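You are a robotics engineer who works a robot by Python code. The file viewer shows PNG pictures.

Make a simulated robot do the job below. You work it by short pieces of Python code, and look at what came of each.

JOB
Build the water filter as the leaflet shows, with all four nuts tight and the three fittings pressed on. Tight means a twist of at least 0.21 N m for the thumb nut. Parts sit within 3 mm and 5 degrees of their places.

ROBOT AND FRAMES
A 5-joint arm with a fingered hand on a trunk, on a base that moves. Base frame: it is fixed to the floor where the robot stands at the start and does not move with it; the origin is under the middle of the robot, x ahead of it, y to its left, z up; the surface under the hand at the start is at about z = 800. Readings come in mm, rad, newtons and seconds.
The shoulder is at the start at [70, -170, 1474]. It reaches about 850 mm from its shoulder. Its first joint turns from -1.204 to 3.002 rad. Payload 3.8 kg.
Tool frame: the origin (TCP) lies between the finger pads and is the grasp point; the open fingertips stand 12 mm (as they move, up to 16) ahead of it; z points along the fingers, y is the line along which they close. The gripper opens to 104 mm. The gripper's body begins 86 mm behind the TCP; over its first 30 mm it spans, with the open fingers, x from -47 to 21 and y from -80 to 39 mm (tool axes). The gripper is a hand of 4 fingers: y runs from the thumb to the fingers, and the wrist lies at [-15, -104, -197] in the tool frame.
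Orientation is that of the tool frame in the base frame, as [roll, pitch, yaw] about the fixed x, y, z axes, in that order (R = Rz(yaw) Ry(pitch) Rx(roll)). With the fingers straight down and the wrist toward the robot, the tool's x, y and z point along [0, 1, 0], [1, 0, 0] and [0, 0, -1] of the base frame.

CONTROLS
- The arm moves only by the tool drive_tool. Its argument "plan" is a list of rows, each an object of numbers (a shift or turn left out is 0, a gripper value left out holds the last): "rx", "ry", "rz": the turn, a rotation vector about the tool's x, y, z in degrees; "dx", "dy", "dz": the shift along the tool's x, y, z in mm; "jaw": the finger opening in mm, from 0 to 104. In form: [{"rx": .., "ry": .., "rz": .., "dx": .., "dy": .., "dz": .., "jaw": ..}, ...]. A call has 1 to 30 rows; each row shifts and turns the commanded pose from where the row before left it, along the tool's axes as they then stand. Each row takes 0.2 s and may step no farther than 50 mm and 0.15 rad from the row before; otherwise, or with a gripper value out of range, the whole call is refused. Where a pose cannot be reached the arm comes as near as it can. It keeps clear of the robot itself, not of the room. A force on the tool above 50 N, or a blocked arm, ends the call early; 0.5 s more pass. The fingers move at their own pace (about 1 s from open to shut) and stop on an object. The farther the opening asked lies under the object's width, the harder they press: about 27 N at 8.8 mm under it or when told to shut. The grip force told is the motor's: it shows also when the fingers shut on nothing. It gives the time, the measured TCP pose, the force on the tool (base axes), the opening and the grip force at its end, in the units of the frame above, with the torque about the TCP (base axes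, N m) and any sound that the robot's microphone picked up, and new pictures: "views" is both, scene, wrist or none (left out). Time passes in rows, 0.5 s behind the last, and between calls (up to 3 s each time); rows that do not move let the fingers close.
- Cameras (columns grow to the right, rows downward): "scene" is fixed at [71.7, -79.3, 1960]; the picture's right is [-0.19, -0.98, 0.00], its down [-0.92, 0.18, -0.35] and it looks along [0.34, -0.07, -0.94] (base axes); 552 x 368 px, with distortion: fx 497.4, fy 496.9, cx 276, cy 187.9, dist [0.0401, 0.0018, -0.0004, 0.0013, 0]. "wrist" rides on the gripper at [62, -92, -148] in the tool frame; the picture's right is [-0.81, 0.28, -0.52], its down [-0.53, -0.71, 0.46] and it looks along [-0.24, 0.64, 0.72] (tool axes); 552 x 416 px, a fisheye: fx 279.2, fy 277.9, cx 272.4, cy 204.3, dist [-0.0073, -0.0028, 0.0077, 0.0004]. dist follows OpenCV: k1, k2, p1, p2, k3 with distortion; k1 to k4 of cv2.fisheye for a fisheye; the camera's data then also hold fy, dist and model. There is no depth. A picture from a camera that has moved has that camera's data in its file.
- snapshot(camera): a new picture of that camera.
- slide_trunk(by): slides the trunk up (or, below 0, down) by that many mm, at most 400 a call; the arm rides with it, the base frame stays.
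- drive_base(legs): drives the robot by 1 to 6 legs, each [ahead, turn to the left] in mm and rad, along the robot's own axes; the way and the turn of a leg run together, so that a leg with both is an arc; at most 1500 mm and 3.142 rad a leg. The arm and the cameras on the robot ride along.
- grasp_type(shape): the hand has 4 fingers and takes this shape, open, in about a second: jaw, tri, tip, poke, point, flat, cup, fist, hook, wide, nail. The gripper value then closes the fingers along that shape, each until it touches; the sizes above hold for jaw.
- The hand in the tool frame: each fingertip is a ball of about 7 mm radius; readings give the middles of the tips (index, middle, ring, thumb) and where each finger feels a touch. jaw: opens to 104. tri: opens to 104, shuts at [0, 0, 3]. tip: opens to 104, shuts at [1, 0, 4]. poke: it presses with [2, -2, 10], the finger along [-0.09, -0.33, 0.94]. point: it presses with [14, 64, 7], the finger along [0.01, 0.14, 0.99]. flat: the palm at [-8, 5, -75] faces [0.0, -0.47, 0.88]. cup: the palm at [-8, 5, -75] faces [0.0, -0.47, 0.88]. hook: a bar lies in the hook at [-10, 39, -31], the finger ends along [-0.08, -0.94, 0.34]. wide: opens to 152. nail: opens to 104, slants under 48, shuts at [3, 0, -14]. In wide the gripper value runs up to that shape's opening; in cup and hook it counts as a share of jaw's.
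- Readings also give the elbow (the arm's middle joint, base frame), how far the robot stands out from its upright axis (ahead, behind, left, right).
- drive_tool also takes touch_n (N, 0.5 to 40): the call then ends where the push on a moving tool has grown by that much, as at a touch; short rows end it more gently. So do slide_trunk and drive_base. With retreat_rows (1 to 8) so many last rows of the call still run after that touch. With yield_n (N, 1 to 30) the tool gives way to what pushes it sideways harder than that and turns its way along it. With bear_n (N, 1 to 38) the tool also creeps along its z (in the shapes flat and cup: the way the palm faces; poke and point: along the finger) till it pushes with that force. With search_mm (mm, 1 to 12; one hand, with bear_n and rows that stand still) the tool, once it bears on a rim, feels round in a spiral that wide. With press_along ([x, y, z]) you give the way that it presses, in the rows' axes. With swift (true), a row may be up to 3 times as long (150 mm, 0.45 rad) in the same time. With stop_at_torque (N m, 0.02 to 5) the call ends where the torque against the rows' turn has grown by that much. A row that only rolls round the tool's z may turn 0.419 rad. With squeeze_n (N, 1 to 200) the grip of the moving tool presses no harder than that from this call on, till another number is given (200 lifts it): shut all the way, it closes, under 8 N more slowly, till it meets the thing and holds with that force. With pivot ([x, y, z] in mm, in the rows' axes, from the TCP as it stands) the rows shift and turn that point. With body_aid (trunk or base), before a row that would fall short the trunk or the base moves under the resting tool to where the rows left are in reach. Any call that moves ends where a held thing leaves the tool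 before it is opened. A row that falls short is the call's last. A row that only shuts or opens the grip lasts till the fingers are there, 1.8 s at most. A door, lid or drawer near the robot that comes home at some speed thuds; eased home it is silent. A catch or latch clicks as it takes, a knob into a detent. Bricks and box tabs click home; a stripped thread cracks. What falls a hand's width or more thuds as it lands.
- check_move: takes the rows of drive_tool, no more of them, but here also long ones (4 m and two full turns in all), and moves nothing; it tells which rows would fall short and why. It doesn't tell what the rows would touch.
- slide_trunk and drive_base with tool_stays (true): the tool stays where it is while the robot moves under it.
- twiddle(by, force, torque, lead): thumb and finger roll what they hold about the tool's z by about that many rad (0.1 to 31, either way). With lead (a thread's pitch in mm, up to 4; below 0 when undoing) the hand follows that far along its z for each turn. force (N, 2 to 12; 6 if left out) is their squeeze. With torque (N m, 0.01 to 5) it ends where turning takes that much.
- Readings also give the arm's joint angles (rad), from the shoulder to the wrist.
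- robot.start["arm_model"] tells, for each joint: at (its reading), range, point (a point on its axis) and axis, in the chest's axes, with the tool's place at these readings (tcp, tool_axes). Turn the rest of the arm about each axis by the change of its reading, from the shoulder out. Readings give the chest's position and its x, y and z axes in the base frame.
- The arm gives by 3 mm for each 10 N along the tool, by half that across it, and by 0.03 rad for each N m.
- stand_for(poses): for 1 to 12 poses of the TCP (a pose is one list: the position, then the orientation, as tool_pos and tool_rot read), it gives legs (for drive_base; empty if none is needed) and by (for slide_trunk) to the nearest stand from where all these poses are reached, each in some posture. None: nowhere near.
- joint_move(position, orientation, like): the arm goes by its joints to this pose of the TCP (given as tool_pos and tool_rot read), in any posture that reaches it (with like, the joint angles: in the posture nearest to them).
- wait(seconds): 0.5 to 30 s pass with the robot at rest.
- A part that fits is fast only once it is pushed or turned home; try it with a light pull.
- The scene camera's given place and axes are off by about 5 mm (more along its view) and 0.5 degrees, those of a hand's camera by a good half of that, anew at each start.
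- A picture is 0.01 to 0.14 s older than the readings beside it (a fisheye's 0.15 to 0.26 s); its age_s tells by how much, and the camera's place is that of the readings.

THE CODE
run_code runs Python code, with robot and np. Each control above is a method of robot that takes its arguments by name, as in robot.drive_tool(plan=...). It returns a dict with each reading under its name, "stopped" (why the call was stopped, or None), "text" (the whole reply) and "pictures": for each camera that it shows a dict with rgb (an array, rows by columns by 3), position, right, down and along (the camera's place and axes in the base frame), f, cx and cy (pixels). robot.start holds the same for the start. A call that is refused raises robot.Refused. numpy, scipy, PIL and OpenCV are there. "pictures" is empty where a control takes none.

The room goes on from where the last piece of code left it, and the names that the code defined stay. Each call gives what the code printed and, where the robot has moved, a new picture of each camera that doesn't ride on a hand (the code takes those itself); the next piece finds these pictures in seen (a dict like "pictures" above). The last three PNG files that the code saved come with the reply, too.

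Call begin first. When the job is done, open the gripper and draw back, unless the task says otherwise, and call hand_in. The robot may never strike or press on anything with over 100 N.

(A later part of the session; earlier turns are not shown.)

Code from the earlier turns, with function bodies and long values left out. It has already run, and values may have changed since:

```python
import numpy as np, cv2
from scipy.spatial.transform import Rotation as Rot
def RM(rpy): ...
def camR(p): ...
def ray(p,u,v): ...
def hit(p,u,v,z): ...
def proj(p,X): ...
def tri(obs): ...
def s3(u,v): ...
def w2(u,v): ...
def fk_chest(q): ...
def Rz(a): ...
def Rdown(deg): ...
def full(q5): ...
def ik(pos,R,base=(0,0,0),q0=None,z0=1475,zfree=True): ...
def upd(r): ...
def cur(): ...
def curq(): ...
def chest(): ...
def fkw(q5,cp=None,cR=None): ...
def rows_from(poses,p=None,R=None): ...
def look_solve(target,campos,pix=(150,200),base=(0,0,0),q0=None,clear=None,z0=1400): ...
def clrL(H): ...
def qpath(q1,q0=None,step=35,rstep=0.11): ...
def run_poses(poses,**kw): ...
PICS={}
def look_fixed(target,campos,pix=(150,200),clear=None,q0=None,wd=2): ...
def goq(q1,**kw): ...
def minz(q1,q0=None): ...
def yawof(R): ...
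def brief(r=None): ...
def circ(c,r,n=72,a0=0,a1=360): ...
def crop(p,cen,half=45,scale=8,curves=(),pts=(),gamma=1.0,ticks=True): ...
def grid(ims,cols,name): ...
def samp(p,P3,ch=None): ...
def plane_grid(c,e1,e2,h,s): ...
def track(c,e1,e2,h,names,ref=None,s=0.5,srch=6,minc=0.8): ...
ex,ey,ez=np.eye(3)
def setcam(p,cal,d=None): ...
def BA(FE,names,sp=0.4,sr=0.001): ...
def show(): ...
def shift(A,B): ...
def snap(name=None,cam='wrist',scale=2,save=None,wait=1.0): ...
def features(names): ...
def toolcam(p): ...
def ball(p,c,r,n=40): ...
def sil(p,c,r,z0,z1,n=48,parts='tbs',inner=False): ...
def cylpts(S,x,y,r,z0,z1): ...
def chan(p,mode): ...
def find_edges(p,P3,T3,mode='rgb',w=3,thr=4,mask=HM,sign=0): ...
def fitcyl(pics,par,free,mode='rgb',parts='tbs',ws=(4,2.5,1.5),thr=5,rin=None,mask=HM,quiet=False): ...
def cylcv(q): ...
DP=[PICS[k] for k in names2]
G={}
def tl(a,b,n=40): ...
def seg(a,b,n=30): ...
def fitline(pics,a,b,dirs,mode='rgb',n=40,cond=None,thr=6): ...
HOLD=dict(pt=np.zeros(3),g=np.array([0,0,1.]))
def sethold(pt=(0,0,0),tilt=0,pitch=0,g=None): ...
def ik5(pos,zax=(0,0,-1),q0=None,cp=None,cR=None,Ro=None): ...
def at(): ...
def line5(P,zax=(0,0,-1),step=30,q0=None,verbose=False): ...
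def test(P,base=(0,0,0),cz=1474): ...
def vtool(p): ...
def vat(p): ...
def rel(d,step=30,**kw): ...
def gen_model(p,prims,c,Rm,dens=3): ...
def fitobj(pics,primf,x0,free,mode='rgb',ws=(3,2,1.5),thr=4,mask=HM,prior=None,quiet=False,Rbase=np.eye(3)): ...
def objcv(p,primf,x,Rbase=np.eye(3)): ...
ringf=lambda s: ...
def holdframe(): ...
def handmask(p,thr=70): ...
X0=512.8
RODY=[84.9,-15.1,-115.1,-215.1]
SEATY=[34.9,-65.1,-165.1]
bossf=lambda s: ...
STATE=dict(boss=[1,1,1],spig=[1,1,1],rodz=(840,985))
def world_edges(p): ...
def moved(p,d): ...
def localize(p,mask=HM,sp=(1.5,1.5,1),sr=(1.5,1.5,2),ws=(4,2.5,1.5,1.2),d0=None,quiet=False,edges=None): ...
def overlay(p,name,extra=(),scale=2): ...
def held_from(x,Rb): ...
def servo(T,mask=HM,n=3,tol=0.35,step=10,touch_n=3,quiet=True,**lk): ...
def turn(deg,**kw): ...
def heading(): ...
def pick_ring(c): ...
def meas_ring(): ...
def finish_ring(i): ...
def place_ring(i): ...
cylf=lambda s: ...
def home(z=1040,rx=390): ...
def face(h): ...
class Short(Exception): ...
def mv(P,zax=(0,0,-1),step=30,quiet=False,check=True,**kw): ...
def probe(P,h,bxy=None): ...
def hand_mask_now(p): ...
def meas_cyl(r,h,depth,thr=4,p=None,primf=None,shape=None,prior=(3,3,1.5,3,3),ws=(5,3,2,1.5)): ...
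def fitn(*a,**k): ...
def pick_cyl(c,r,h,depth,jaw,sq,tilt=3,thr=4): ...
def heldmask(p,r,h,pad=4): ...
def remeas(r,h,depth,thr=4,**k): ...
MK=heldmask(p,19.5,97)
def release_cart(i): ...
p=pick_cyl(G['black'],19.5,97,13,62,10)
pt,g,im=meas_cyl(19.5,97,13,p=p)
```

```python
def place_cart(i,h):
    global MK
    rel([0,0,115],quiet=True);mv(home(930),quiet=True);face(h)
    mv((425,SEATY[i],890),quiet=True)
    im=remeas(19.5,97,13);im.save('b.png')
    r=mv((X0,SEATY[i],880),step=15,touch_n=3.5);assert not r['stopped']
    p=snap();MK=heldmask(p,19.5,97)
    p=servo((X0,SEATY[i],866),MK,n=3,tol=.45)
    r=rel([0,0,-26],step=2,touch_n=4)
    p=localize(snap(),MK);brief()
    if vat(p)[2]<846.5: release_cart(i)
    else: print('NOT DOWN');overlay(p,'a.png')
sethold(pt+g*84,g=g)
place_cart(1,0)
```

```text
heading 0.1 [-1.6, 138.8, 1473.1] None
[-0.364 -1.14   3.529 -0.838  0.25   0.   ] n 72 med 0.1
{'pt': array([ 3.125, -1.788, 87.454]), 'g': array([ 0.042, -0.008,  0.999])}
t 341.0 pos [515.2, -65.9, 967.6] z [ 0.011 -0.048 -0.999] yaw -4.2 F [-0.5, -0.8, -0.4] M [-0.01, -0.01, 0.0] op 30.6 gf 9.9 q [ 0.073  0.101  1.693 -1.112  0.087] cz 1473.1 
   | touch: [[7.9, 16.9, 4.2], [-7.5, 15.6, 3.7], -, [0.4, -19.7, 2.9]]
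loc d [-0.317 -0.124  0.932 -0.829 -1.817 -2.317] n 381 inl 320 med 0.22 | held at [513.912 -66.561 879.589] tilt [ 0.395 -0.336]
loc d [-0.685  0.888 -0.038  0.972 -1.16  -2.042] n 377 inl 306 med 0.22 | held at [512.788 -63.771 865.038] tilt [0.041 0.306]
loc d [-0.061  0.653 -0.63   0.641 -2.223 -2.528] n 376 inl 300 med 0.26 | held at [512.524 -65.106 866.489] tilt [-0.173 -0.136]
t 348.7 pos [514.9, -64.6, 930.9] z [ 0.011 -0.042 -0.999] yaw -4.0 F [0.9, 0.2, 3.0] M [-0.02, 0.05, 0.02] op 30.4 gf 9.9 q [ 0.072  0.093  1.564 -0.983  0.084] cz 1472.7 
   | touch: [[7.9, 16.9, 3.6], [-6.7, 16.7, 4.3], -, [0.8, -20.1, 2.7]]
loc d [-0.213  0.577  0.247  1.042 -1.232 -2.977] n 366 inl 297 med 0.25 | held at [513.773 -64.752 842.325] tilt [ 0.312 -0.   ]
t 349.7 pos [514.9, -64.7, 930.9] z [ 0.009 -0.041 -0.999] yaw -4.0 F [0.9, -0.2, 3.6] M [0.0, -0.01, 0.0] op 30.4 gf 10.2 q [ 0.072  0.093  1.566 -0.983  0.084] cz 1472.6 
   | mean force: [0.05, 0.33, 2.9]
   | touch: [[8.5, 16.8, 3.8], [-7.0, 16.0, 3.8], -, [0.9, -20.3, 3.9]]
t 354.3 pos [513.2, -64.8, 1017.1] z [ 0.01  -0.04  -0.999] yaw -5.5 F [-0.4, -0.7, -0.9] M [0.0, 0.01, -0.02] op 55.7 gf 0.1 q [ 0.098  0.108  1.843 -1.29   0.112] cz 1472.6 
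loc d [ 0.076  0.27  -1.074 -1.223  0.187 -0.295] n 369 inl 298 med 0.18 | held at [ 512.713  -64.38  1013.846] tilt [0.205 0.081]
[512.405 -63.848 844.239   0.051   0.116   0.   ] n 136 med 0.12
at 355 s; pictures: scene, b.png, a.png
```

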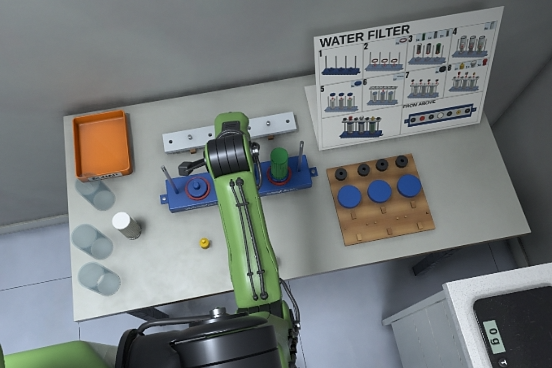

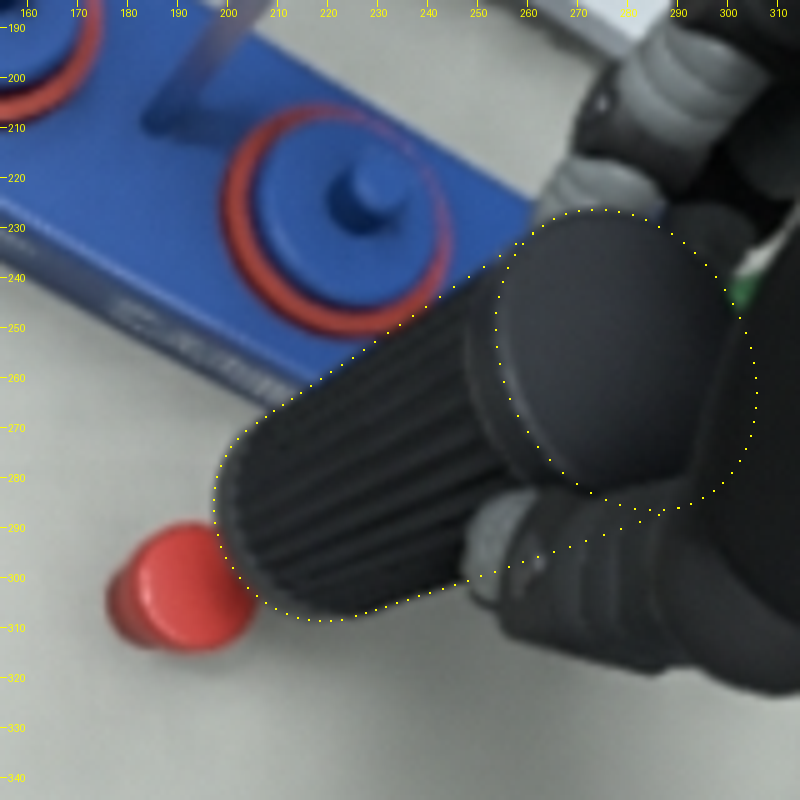

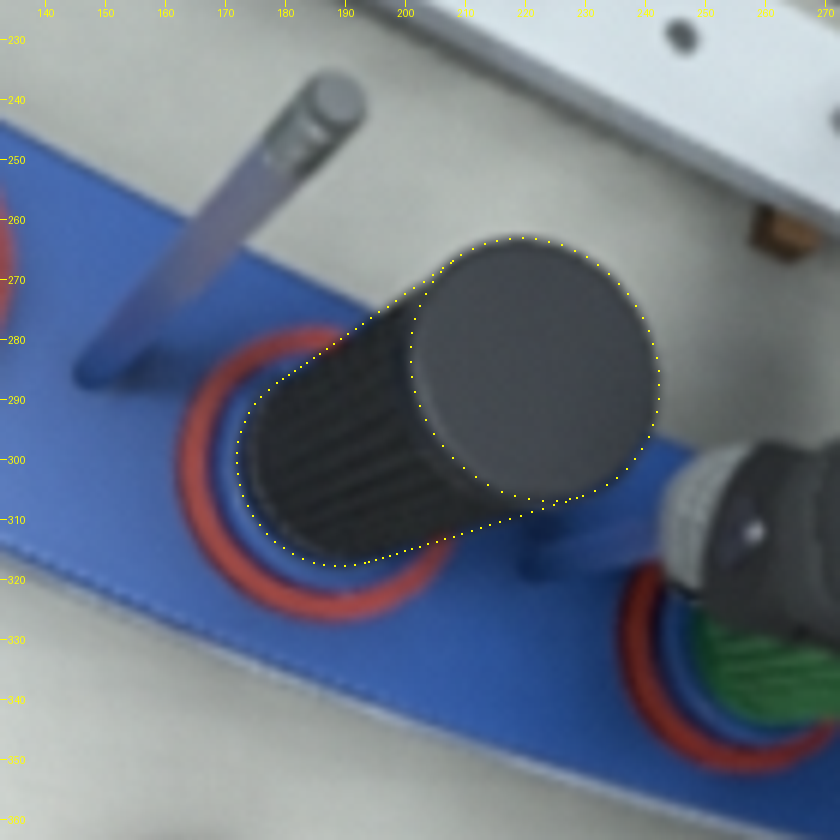

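```python
mv((430,-60,1025),quiet=True);mv(home(1020),quiet=True);face(30)
p=pick_cyl(G['white'],19.5,97,13,62,10,thr=3)
pt,g,im=meas_cyl(19.5,97,13,p=p,thr=3);im.save('c.png');print(pt,g)
sethold(pt+g*84,g=g)
place_cart(0,8)
```

```text
heading 29.8 [-0.1, 139.6, 1472.6] None
[445.838 204.741 800.      0.      0.     19.5    97.   ] n 95 med 0.28
[444.121 204.723 915.697]
t 366.2 pos [444.7, 206.4, 888.0] z [ 0.03  -0.044 -0.999] yaw 33.0 F [0.2, 0.0, 0.3] M [-0.04, 0.01, 0.0] op 60.3 gf 0.1 q [-0.188  0.012  1.693 -0.855 -0.068] cz 1473.8 
[445.458 205.227 800.      0.      0.     19.5    97.   ] n 70 med 0.22
[444.342 204.765 884.277]
t 369.3 pos [445.0, 206.0, 887.7] z [ 0.03  -0.044 -0.999] yaw 33.0 F [0.0, -0.2, -1.5] M [-0.05, -0.01, -0.03] op 31.4 gf 10.3 q [-0.188  0.014  1.691 -0.855 -0.068] cz 1473.8 
   | mean force: [0.19, 0.08, 0.08]
   | touch: [[5.6, 16.8, 3.9], [-7.9, 17.0, 4.9], -, [-1.1, -20.7, 3.8]]
t 371.5 pos [446.8, 205.3, 904.6] z [ 0.03  -0.044 -0.999] yaw 33.0 F [0.4, -0.5, -0.6] M [-0.01, 0.02, 0.0] op 31.3 gf 9.7 q [-0.194  0.014  1.756 -0.913 -0.068] cz 1473.8 
   | mean force: [-0.32, -0.16, -0.63]
   | touch: [[6.3, 17.1, 4.1], [-7.8, 16.9, 3.8], -, [-0.5, -20.2, 3.3]]
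[ 0.094 -1.967  3.004 -0.077 -0.306  0.   ] n 75 med 0.13
[ 0.094 -1.967  3.004] [0.051 0.005 0.999]
heading 8.2 [-0.1, 138.0, 1473.8] None
[ 0.466 -2.215  2.666 -0.527 -0.476  0.   ] n 71 med 0.1
{'pt': array([ 3.979, -1.069, 86.585]), 'g': array([0.042, 0.014, 0.999])}
t 381.4 pos [515.4, 34.7, 966.3] z [-0.004 -0.045 -0.999] yaw 8.2 F [0.1, -0.4, -0.2] M [0.0, -0.03, -0.01] op 30.1 gf 10.1 q [ 0.03   0.044  1.754 -1.147 -0.003] cz 1473.8 
   | touch: [[5.5, 16.4, 4.1], [-8.3, 16.4, 4.0], -, [-0.1, -20.3, 1.8]]
loc d [-0.204  0.707  0.122 -1.063 -2.393 -1.209] n 348 inl 253 med 0.25 | held at [512.902  34.088 878.661] tilt [ 0.293 -0.238]
loc d [-0.901  0.952 -1.788 -1.927 -0.24  -0.126] n 345 inl 240 med 0.24 | held at [513.665  35.669 866.378] tilt [0.337 0.221]
loc d [-0.708  1.421 -0.78  -1.785 -0.773 -1.044] n 344 inl 255 med 0.27 | held at [512.655  34.776 865.892] tilt [-0.153 -0.207]
t 389.2 pos [514.9, 35.3, 932.1] z [-0.004 -0.042 -0.999] yaw 8.2 F [-0.6, 0.2, 0.8] M [0.01, -0.05, 0.04] op 30.1 gf 10.0 q [ 0.026  0.04   1.635 -1.025 -0.003] cz 1473.8 STOP: stopped in row 13: the force on the tool changed by as much as was asked; the commanded pose now lies on the row's line, as far along as the tool got
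   | touch: [[6.2, 16.8, 4.2], [-8.3, 17.3, 4.4], -, [-0.5, -20.3, 2.8]]
   | stopped in row 13: the force on the tool changed by as much as was asked; the commanded pose now lies on the row's line, as far along as the tool got
loc d [-0.237  1.41  -0.242 -1.178 -2.472  0.17 ] n 323 inl 219 med 0.28 | held at [512.991  34.968 844.166] tilt [ 0.296 -0.095]
t 390.2 pos [515.0, 35.3, 932.1] z [-0.004 -0.042 -0.999] yaw 8.2 F [-0.1, -0.1, 0.7] M [0.02, -0.01, 0.01] op 30.1 gf 9.8 q [ 0.026  0.04   1.635 -1.025 -0.003] cz 1473.8 
   | mean force: [-0.41, 0.4, 1.26]
   | touch: [[6.1, 16.9, 3.8], [-8.4, 16.4, 3.4], -, [-1.5, -20.0, 3.2]]
t 394.7 pos [514.7, 34.7, 1020.4] z [-0.009 -0.046 -0.999] yaw 7.7 F [-1.3, 0.2, -0.4] M [0.04, 0.04, -0.01] op 55.6 gf 0.1 q [ 0.063  0.047  1.911 -1.344  0.007] cz 1473.8 
loc d [ 1.391  1.258 -1.551 -0.771  1.103 -1.441] n 376 inl 283 med 0.28 | held at [ 513.67    34.238 1016.594] tilt [-0.063 -0.148]
[512.827  34.03  846.031  -0.498  -0.761   0.   ] n 135 med 0.12
at 396 s; pictures: scene, c.png, b.png, a.png
```

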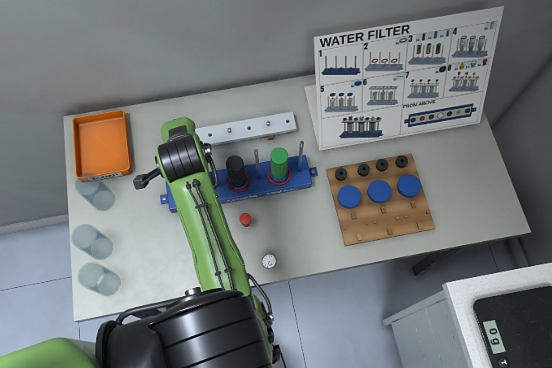

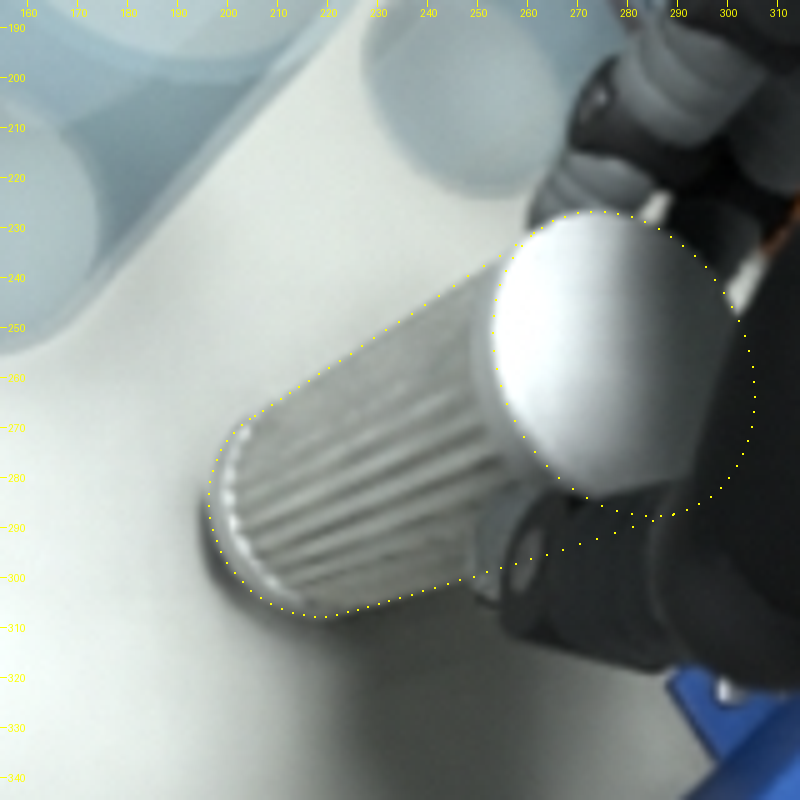

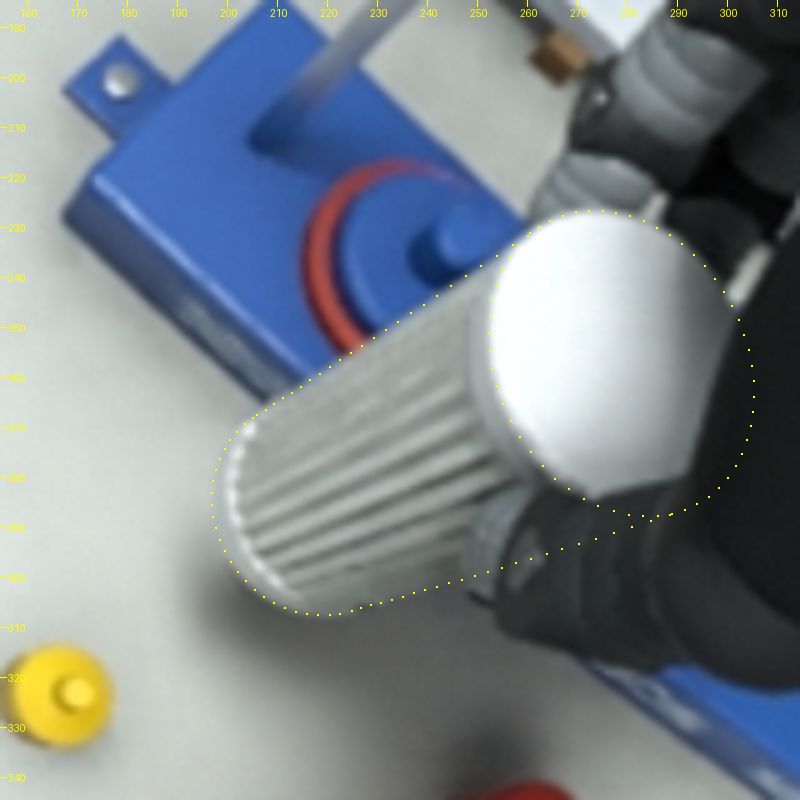

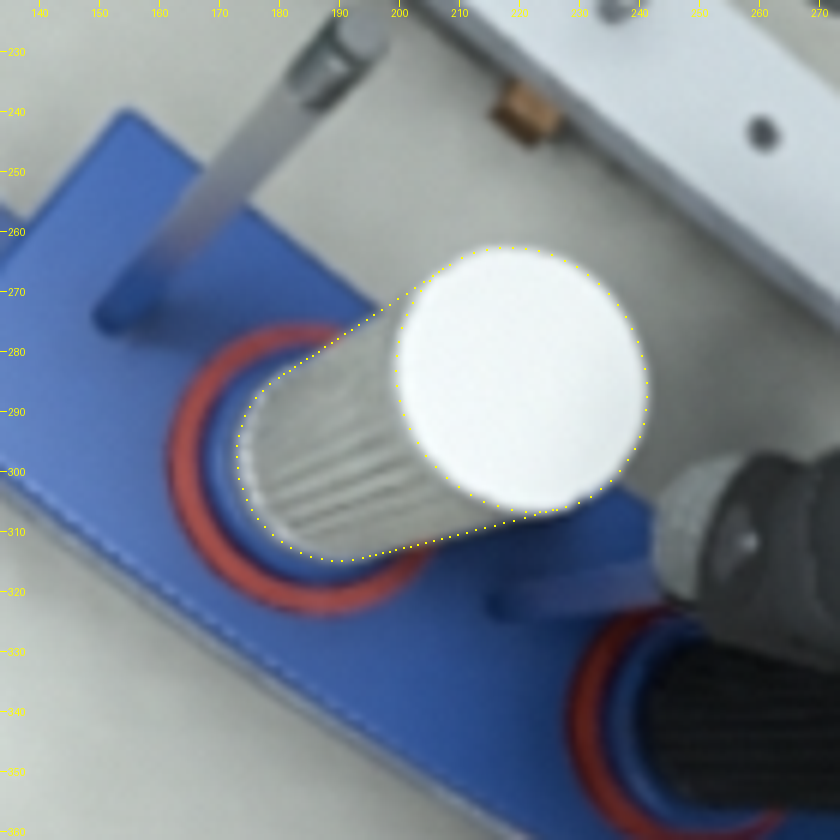

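```python
mv((430,50,1025),quiet=True);mv(home(1020),quiet=True);face(30)
p=pick_cyl(G['t3'],27.9,112.5,13,78,10,thr=2)
pt,g,im=meas_cyl(27.9,112.5,13,p=p,thr=2);im.save('c.png');print(pt,g)
```

```text
heading 30.3 [-1.7, 137.2, 1472.5] None
[541.066 267.532 800.      0.      0.     27.9   112.5  ] n 103 med 0.12
[539.73  267.406 928.53 ]
t 406.9 pos [540.7, 268.6, 902.7] z [ 0.031 -0.043 -0.999] yaw 33.8 F [1.0, 0.2, 0.0] M [0.0, -0.02, -0.01] op 77.7 gf 0.0 q [ 0.141  0.005  1.389 -0.881 -0.08 ] cz 1472.5 
[539.665 268.307 800.      0.      0.     27.9   112.5  ] n 77 med 0.12
[538.782 268.944 898.375]
t 409.6 pos [540.7, 268.7, 902.9] z [ 0.031 -0.043 -0.999] yaw 33.8 F [-0.9, 0.5, 0.4] M [0.02, 0.02, 0.0] op 48.8 gf 10.1 q [ 0.141  0.005  1.389 -0.881 -0.08 ] cz 1472.5 
   | mean force: [0.26, -0.38, -0.03]
   | touch: [[7.3, 27.0, 3.7], [-7.0, 27.3, 4.5], -, [0.2, -27.9, 3.3]]
t 411.9 pos [540.3, 270.0, 919.9] z [ 0.024 -0.046 -0.999] yaw 33.9 F [-0.7, 1.1, -0.4] M [-0.02, -0.03, 0.02] op 48.9 gf 9.9 q [ 0.138  0.005  1.454 -0.949 -0.08 ] cz 1473.7 
   | mean force: [-0.32, 0.05, -0.73]
   | touch: [[6.8, 26.2, 3.8], [-7.2, 26.7, 4.5], -, [-0.1, -28.1, 3.7]]
[-0.872 -2.311  1.613 -1.216 -1.086  0.   ] n 93 med 0.12
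[-0.872 -2.311  1.613] [0.031 0.019 0.999]
at 412 s; pictures: scene, c.png
```

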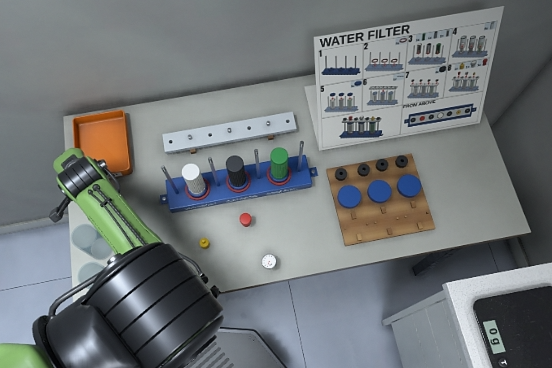

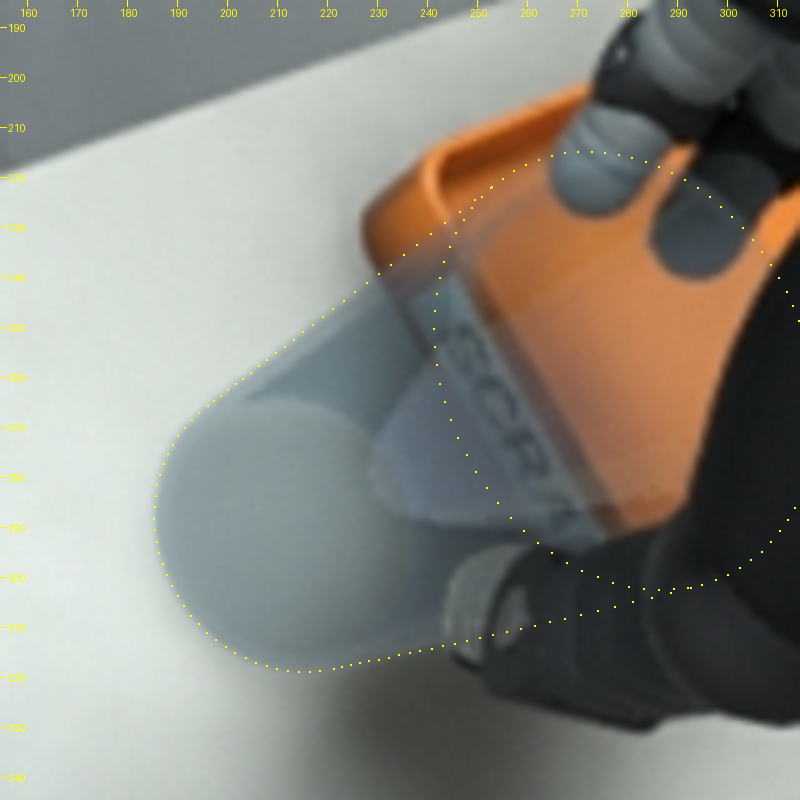

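```python
def tube_meas(pt0=(0,-0.8,3.0)):
    g=HOLD['g'];sethold(pt0,g=g)
    pt,g,im=meas_cyl(27.9,112.5,13,thr=1.5,prior=(.5,.5,.4,3,3),ws=(4,3,2,1.5));sethold(pt+g*99.5,g=g);print(HOLD);return im
sethold(np.array([0,-.8,3.])+np.array([.045,.005,1])*99.5,g=(.045,.005,1))
rel([0,0,140],quiet=True);mv(home(958),quiet=True);face(-8)
mv((380,-165,900));im=tube_meas();im.save('a.png')
```

```text
heading -7.7 [-0.7, 137.6, 1472.9] None
t 418.9 pos [379.3, -164.3, 1003.6] z [-0.021 -0.037 -0.999] yaw -22.1 F [0.1, 0.1, -1.2] M [-0.03, 0.0, 0.01] op 47.9 gf 9.7 q [-0.185  0.262  2.072 -1.285  0.368] cz 1472.9 
   | touch: [[7.1, 27.4, 3.6], [-7.2, 27.3, 4.1], -, [0.3, -28.0, 2.9]]
[-1.303 -0.536  2.472  1.049  0.535  0.   ] n 97 med 0.13
{'pt': array([  4.989,  -0.969, 101.772]), 'g': array([ 0.063, -0.004,  0.998])}
at 420 s; pictures: scene, a.png
```

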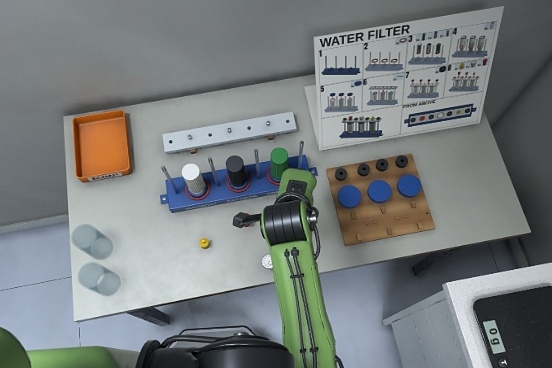

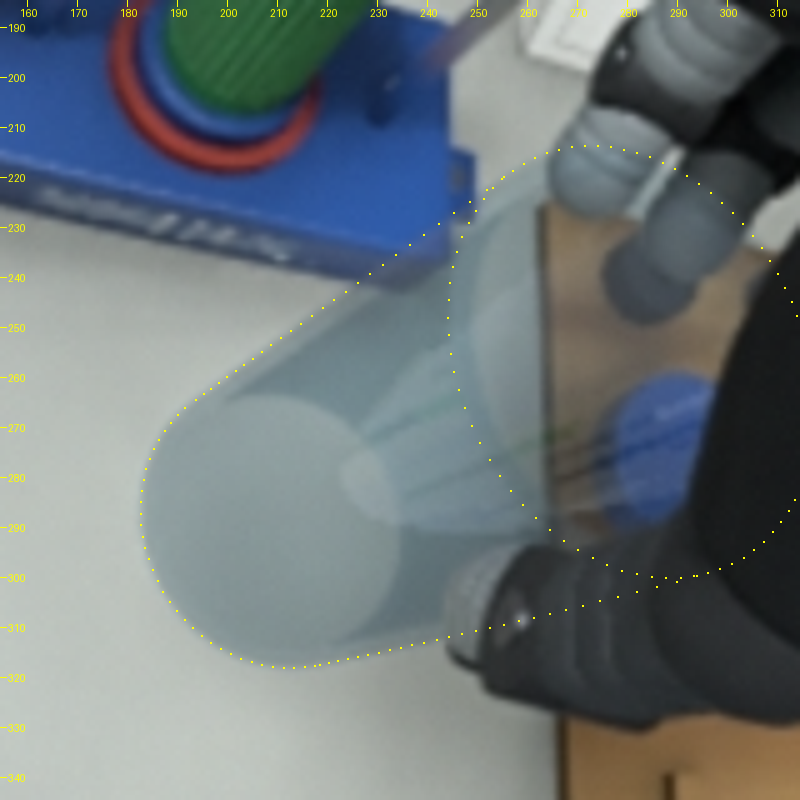

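```python
tubef=lambda s:[('cyl',27.9,-99.5,13,'bs'),('hole',25.3,-99.5,13,'b')]
p=snap();tc=toolcam(p);Rb=holdframe()
x=fitobj([tc],lambda s:[('cyl',27.9,-99.5,13,'bs'),('hole',s[0],-99.5,13,'b')],np.r_[0,-.8,3,0,0,25.3],range(6),mask=hand_mask_now(p),Rbase=Rb,prior=[.5,.5,.4,3,3,2],thr=1.5)
RIN=x[5]
tubef=lambda s:[('cyl',27.9,-99.5,13,'bs'),('hole',RIN,-99.5,13,'b')]
def tube_meas(pt0=(0,-0.8,3.0),p=None):
    g=HOLD['g'];sethold(pt0,g=g)
    pt,g,im=meas_cyl(27.9,112.5,13,thr=1.5,prior=(.5,.5,.3,3,3),ws=(3,2,1.5),primf=tubef,p=p);sethold(pt+g*99.5,g=g);print(HOLD);return im
im=tube_meas(p=p)
mv((425,SEATY[2],958),quiet=True)
r=mv((X0,SEATY[2],956),step=15,touch_n=3.5)
p=snap();im2=tube_meas(p=p);MK=heldmask(p,27.9,112.5);p=localize(p,MK)
grid([im,im2],2,'a.png')
```

```text
[-0.878 -1.3    2.793 -0.287 -0.525 24.912] n 121 med 0.12
[-0.862 -1.316  2.865 -0.304 -0.548  0.   ] n 120 med 0.12
{'pt': array([  4.902,  -0.796, 102.196]), 'g': array([0.058, 0.005, 0.998])}
t 425.7 pos [514.0, -164.7, 1056.6] z [-0.027 -0.051 -0.998] yaw -17.6 F [0.1, -0.2, -1.0] M [0.03, -0.03, 0.03] op 47.9 gf 10.0 q [ 0.251  0.159  1.784 -1.415  0.162] cz 1472.2 
   | touch: [[6.3, 26.9, 4.1], [-7.1, 26.4, 3.9], -, [-0.3, -27.4, 2.9]]
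[-0.884 -1.508  2.852  0.013 -0.091  0.   ] n 120 med 0.17
{'pt': array([  4.902,  -0.83 , 102.181]), 'g': array([0.058, 0.007, 0.998])}
loc d [-0.252 -0.112  0.643  1.155  5.377 -1.174] n 318 inl 231 med 0.28 | held at [ 510.724 -165.622  954.373] tilt [-0.351  0.204]
at 427 s; pictures: scene, a.png
```

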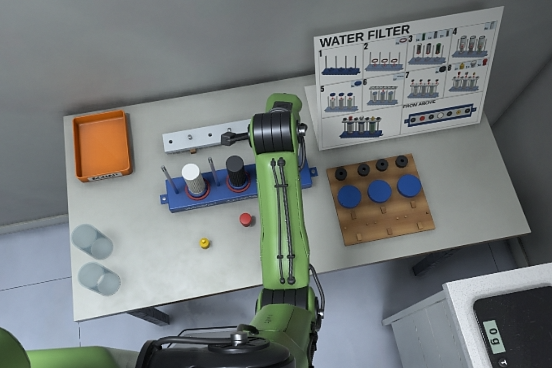

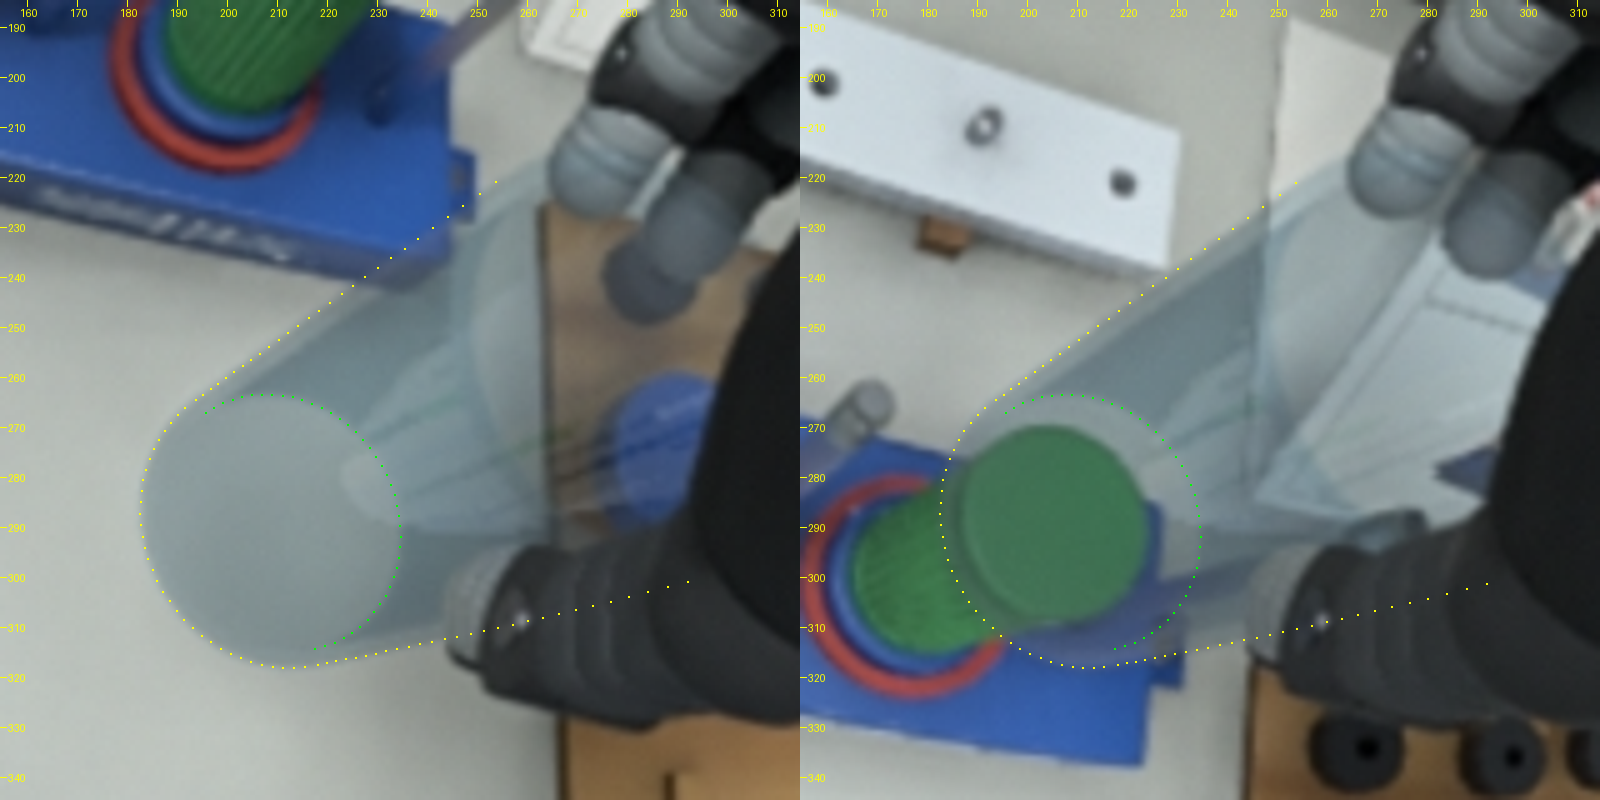

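```python
AP=DP+[PICS[k] for k in('e1','e4','e5','e6','f1','f2')]
for y in RODY:
    xt=fitobj(AP,lambda s:[('cyl',s[0],-14,0,'ts')],[X0,y,990,0,0,3.9],[0,1,2,5],ws=(3,2,1.5))
HOLES=[]
for y in (85,-15,-115,-215):
    xh_=fitobj(AP,lambda s:[('hole',s[0],-1,0,'tf')],[653,y,826,0,0,4.5],[0,1,2,5],ws=(3,2,1.5));HOLES.append(xh_)
NIP=[]
for y in (35,-65,-165):
    xn=fitobj(AP,lambda s:[('cyl',s[0],0,s[1],'ts')],[653,y,826,0,0,4,12],[0,1,5,6],ws=(3,2,1.5));NIP.append(xn)
B_far=fitline(AP,(675,-225,826),(675,95,826),[ex,ez])
B_near=fitline(AP,(631,-225,826),(631,95,826),[ex,ez])
B_nearb=fitline(AP,(631,-225,814),(631,95,814),[ez],cond=lambda p:p['position'][2]<1100)
B_l=fitline(AP,(636,102,826),(670,102,826),[ey],n=8)
B_r=fitline(AP,(636,-232,826),(670,-232,826),[ey],n=8,cond=lambda p:p['position'][1]>-225)
p=PICS['d7'];cv=[seg(*e)[0] for e in(B_far,B_near,B_nearb,B_l,B_r)]
grid([crop(p,(653,-160,826),(70,40),8,cv+objcv(p,lambda s:[('cyl',s[0],0,s[1],'tnsb')],NIP[2]),),crop(PICS['r3g'],(653,-20,826),(70,40),8,cv)],1,'a.png')
crop(PICS['r3g'],(X0,RODY[2],985),30,12,[circ((X0,RODY[2],z),4,24) for z in(990,975)]).save('b.png')
```

```text
[512.089  84.484 991.411   0.      0.      3.32 ] n 89 med 0.21
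[512.297 -15.06  990.826   0.      0.      3.623] n 99 med 0.23
[ 512.523 -116.045  989.13     0.       0.       2.726] n 128 med 0.32
[ 512.874 -215.235  989.15     0.       0.       3.596] n 95 med 0.4
[652.825  85.397 826.082   0.      0.      4.028] n 174 med 0.16
[653.047 -14.498 826.099   0.      0.      4.045] n 166 med 0.14
[ 653.067 -114.644  826.299    0.       0.       4.125] n 189 med 0.12
[ 653.034 -214.756  826.502    0.       0.       4.195] n 215 med 0.1
[652.671  35.388 826.      0.      0.      4.167  12.614] n 147 med 0.17
[652.8   -64.625 826.      0.      0.      4.178  12.65 ] n 154 med 0.16
[ 653.023 -164.698  826.       0.       0.       4.27    12.775] n 175 med 0.17
[ 677.483 -225.     826.736] [677.483  95.    826.736] 457 18 0.11
[ 627.693 -225.     826.132] [627.693  95.    826.132] 462 18 0.1
[ 631.   -225.    812.58] [631.    95.   812.58] 257 10 0.17
[636.    103.653 826.   ] [670.    103.653 826.   ] 80 11 0.16
[ 636.    -232.883  826.   ] [ 670.    -232.883  826.   ] 39 5 0.09
at 427 s; pictures: a.png, b.png
```

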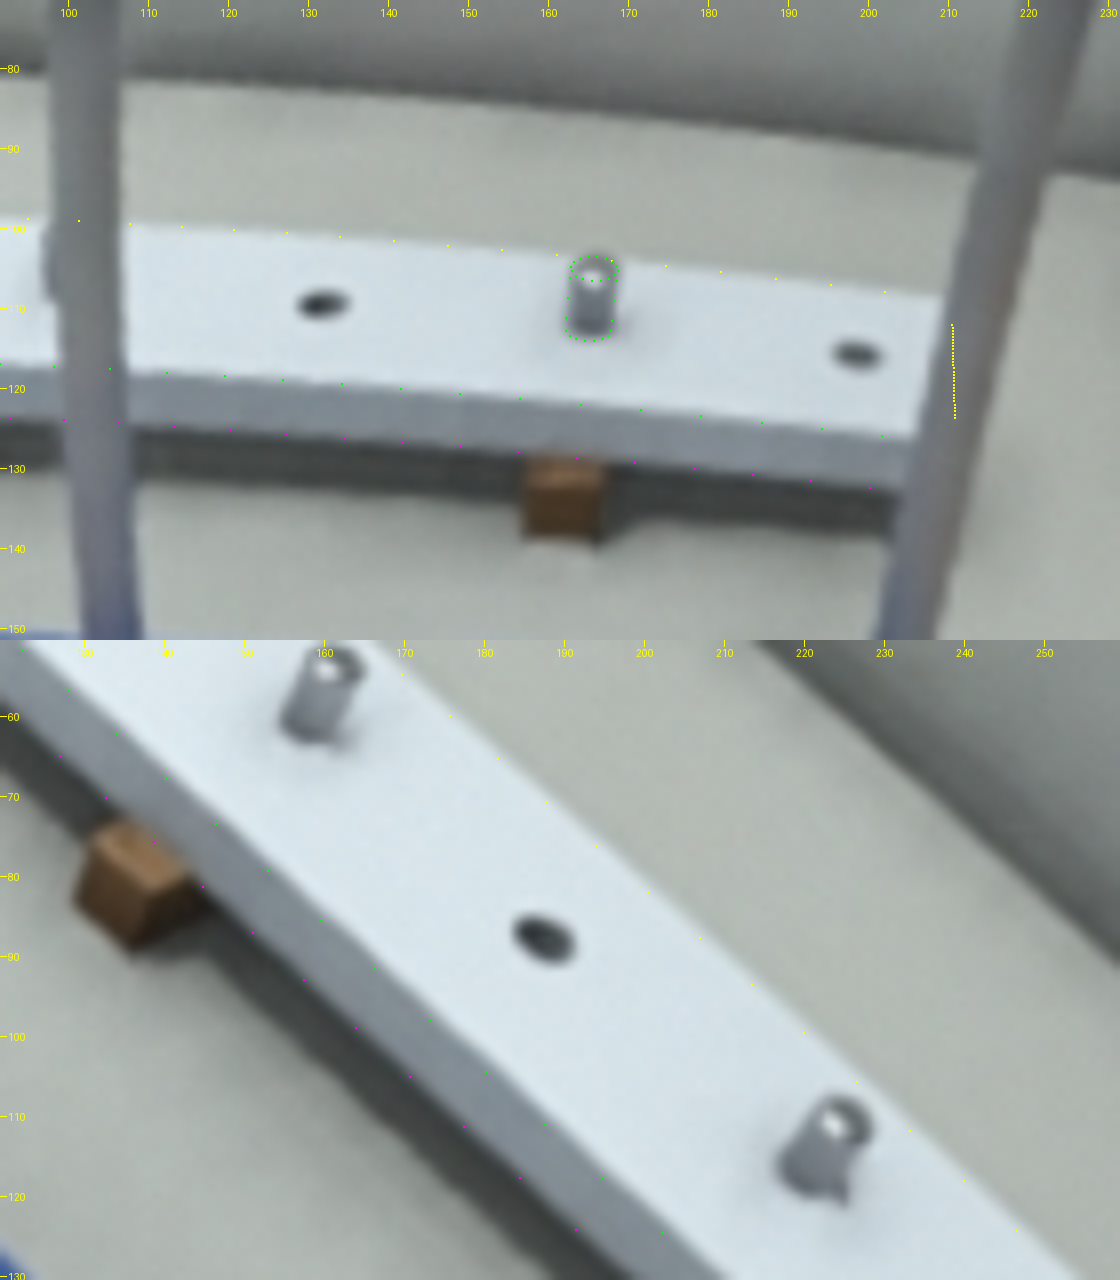

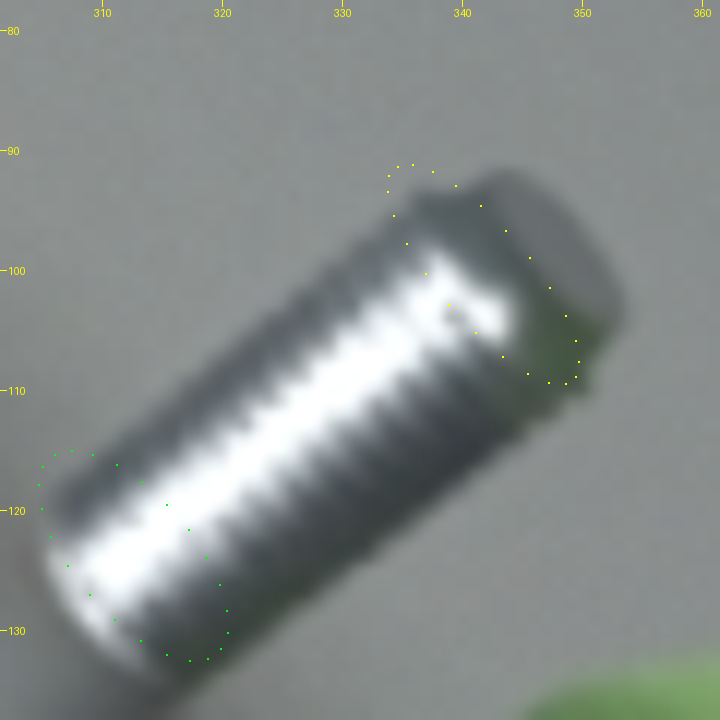

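```python
STATE['bar']=True;STATE['boss']=[0,0,0]
def tang(o,c,r,sgn):
    d=np.array(o)-c;D_=np.linalg.norm(d);a=np.arctan2(d[1],d[0])+sgn*np.arccos(r/D_);return c+r*np.array([np.cos(a),np.sin(a)])
def box_sil(o,lo,hi,r=2):
    """two silhouette points of the rounded section, seen from o=(h,z)"""
    C4=[np.array([h,z]) for h in(lo+r,hi-r) for z in(802.,828.)];T=[tang(o,c,r-.3,s) for c in C4 for s in(-1,1)]
    a=[np.arctan2(t[0]-o[0],o[1]-t[1]) for t in T];return T[int(np.argmin(a))],T[int(np.argmax(a))]
def world_edges(p):
    out=[];o=p['position']
    def add(c,r,z0,z1,parts):
        S=sil(p,c,r,z0,z1,int(max(16,r*3)),parts)
        if len(S):out.append((cylpts(S,c[0],c[1],r,z0,z1),np.where(((S[:,1]==0)|(S[:,1]==1))[:,None],np.c_[-np.sin(S[:,0]),np.cos(S[:,0]),0*S[:,0]],ez)))
    for y in RODY:
        if np.hypot(o[0]-X0,o[1]-y)>15:add((X0,y),3.83,*STATE['rodz'],'s')
    n_,f_=box_sil((o[0],o[2]),472.8,552.6);out+=[seg((n_[0],-232,n_[1]),(n_[0],102,n_[1]),70),seg((f_[0],-232,f_[1]),(f_[0],102,f_[1]),70)]
    r_,l_=box_sil((o[1],o[2]),-240.1,109.9)
    for t in(r_,l_):
        for a,b in((478,498),(528,548)):out.append(seg((a,t[0],t[1]),(b,t[0],t[1]),8))
    if STATE['bar']:
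        out+=[seg(*B_far,40),seg(*B_near,40)]
        for h in HOLES:add(h[:2],h[5],825,826.2,'tn')
    for e in STATE.get('extra',[]):add(*e)
    return np.concatenate([o[0] for o in out]),np.concatenate([o[1] for o in out])
p=localize(snap(),MK);overlay(p,'a.png')
p=servo((X0,SEATY[2],950),MK,n=1,tol=1)
r=rel([0,0,-60],step=5,touch_n=3.5);assert not r['stopped']
p=servo((X0,SEATY[2],852),MK,n=1,step=5)
p=snap();im=tube_meas(p=p);p=localize(p,MK);im.save('b.png')
```

```text
loc d [-0.309  0.112  1.581  0.364  5.253 -1.491] n 394 inl 321 med 0.18 | held at [ 510.668 -165.734  955.417] tilt [-0.343  0.154]
loc d [-0.322  0.24   1.617  0.172  5.25  -1.577] n 390 inl 312 med 0.17 | held at [ 510.681 -165.658  955.471] tilt [-0.337  0.143]
loc d [ 0.602  0.825  2.165  0.315  4.394 -1.008] n 389 inl 319 med 0.19 | held at [ 513.633 -165.549  950.113] tilt [ 0.04  -0.088]
t 432.8 pos [516.1, -164.4, 989.9] z [-0.025 -0.05  -0.998] yaw -15.7 F [0.0, 0.8, -0.9] M [-0.02, -0.01, 0.04] op 47.3 gf 10.1 q [ 0.209  0.14   1.6   -1.189  0.138] cz 1472.2 
   | touch: [[6.7, 27.6, 3.4], [-6.9, 26.7, 4.0], -, [0.1, -28.1, 3.1]]
loc d [ 0.528 -0.186  1.315  1.15   3.881 -1.546] n 370 inl 276 med 0.16 | held at [ 513.185 -164.913  889.005] tilt [-0.433  0.162]
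loc d [ 0.064  0.957  0.467  0.256  0.665 -2.462] n 327 inl 288 med 0.14 | held at [ 512.653 -164.917  851.991] tilt [-0.264  0.079]
[-0.913 -1.482  3.047  1.836  0.571  0.   ] n 103 med 0.61
{'pt': array([  8.052,  -1.794, 102.142]), 'g': array([ 0.09 , -0.003,  0.996])}
loc d [ 0.02   0.89   0.22   0.212  0.34  -2.573] n 319 inl 283 med 0.15 | held at [ 512.56  -161.743  851.655] tilt [-0.32  1.99]
at 437 s; pictures: scene, a.png, b.png
```

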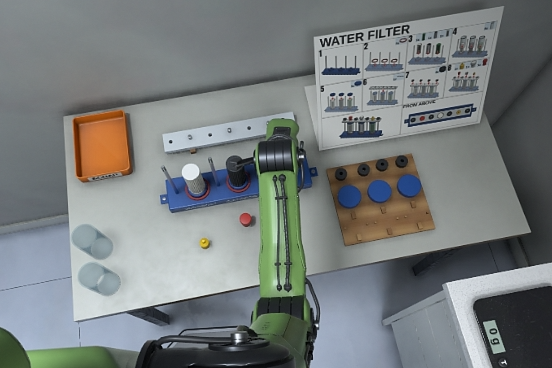

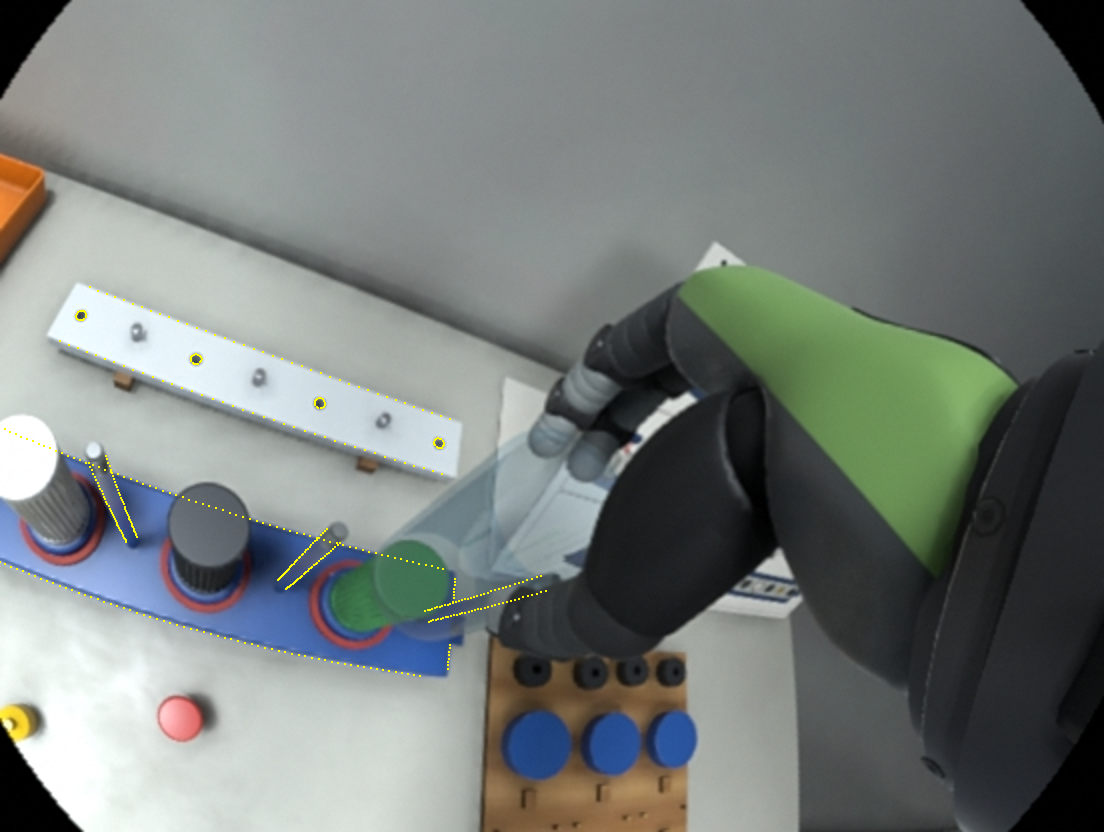

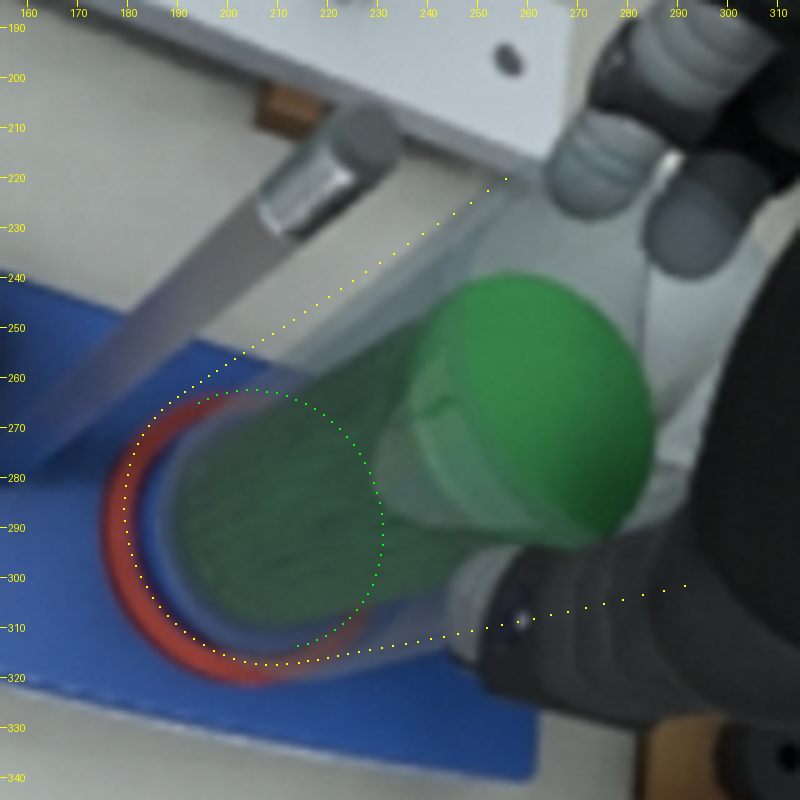

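```python
tc=toolcam(p)
res=[]
for g0 in(0.03,0.045,0.058):
    sethold((0,-.8,3),g=(g0,0.01,1));Rb=holdframe()
    x=fitobj([tc],lambda s:[('cyl',27.9,-99.5,13,'s'),('cyl',27.9,-99.5,13,'b'),('hole',RIN,-99.5,13,'b')],np.r_[-.88,-1.4,2.9,0,0,0],[3,4],mask=hand_mask_now(p),Rbase=Rb,prior=[3,3],thr=1.5,ws=(1.5,1.2))
    Rm=Rb@Rot.from_rotvec(np.radians([x[3],x[4],0])).as_matrix();print(-Rm[:,2]);res.append((x,Rb))
x,Rb=res[0]
grid([crop(tc,(220,275),55,8,gamma=.7),crop(tc,(220,275),55,8,objcv(tc,tubef,x,Rb),gamma=.7)],2,'a.png');brief()
```

```text
[-0.88  -1.4    2.9   -0.464  0.708  0.   ] n 103 med 0.28
[ 0.022 -0.002  1.   ]
[-0.88  -1.4    2.9    0.419  0.108  0.   ] n 95 med 0.47
[0.052 0.008 0.999]
[-0.88  -1.4    2.9   -0.269  0.14   0.   ] n 93 med 0.5
[0.053 0.008 0.999]
t 437.1 pos [514.5, -164.3, 954.4] z [-0.026 -0.056 -0.998] yaw -15.0 F [0.6, 1.2, -0.1] M [0.01, -0.01, 0.02] op 47.3 gf 9.5 q [ 0.197  0.134  1.492 -1.065  0.122] cz 1472.2 
   | mean force: [-0.19, 0.06, -0.55]
   | touch: [[7.7, 27.0, 4.2], [-6.7, 27.2, 4.7], -, [-0.2, -28.4, 2.8]]
at 437 s; pictures: a.png
```

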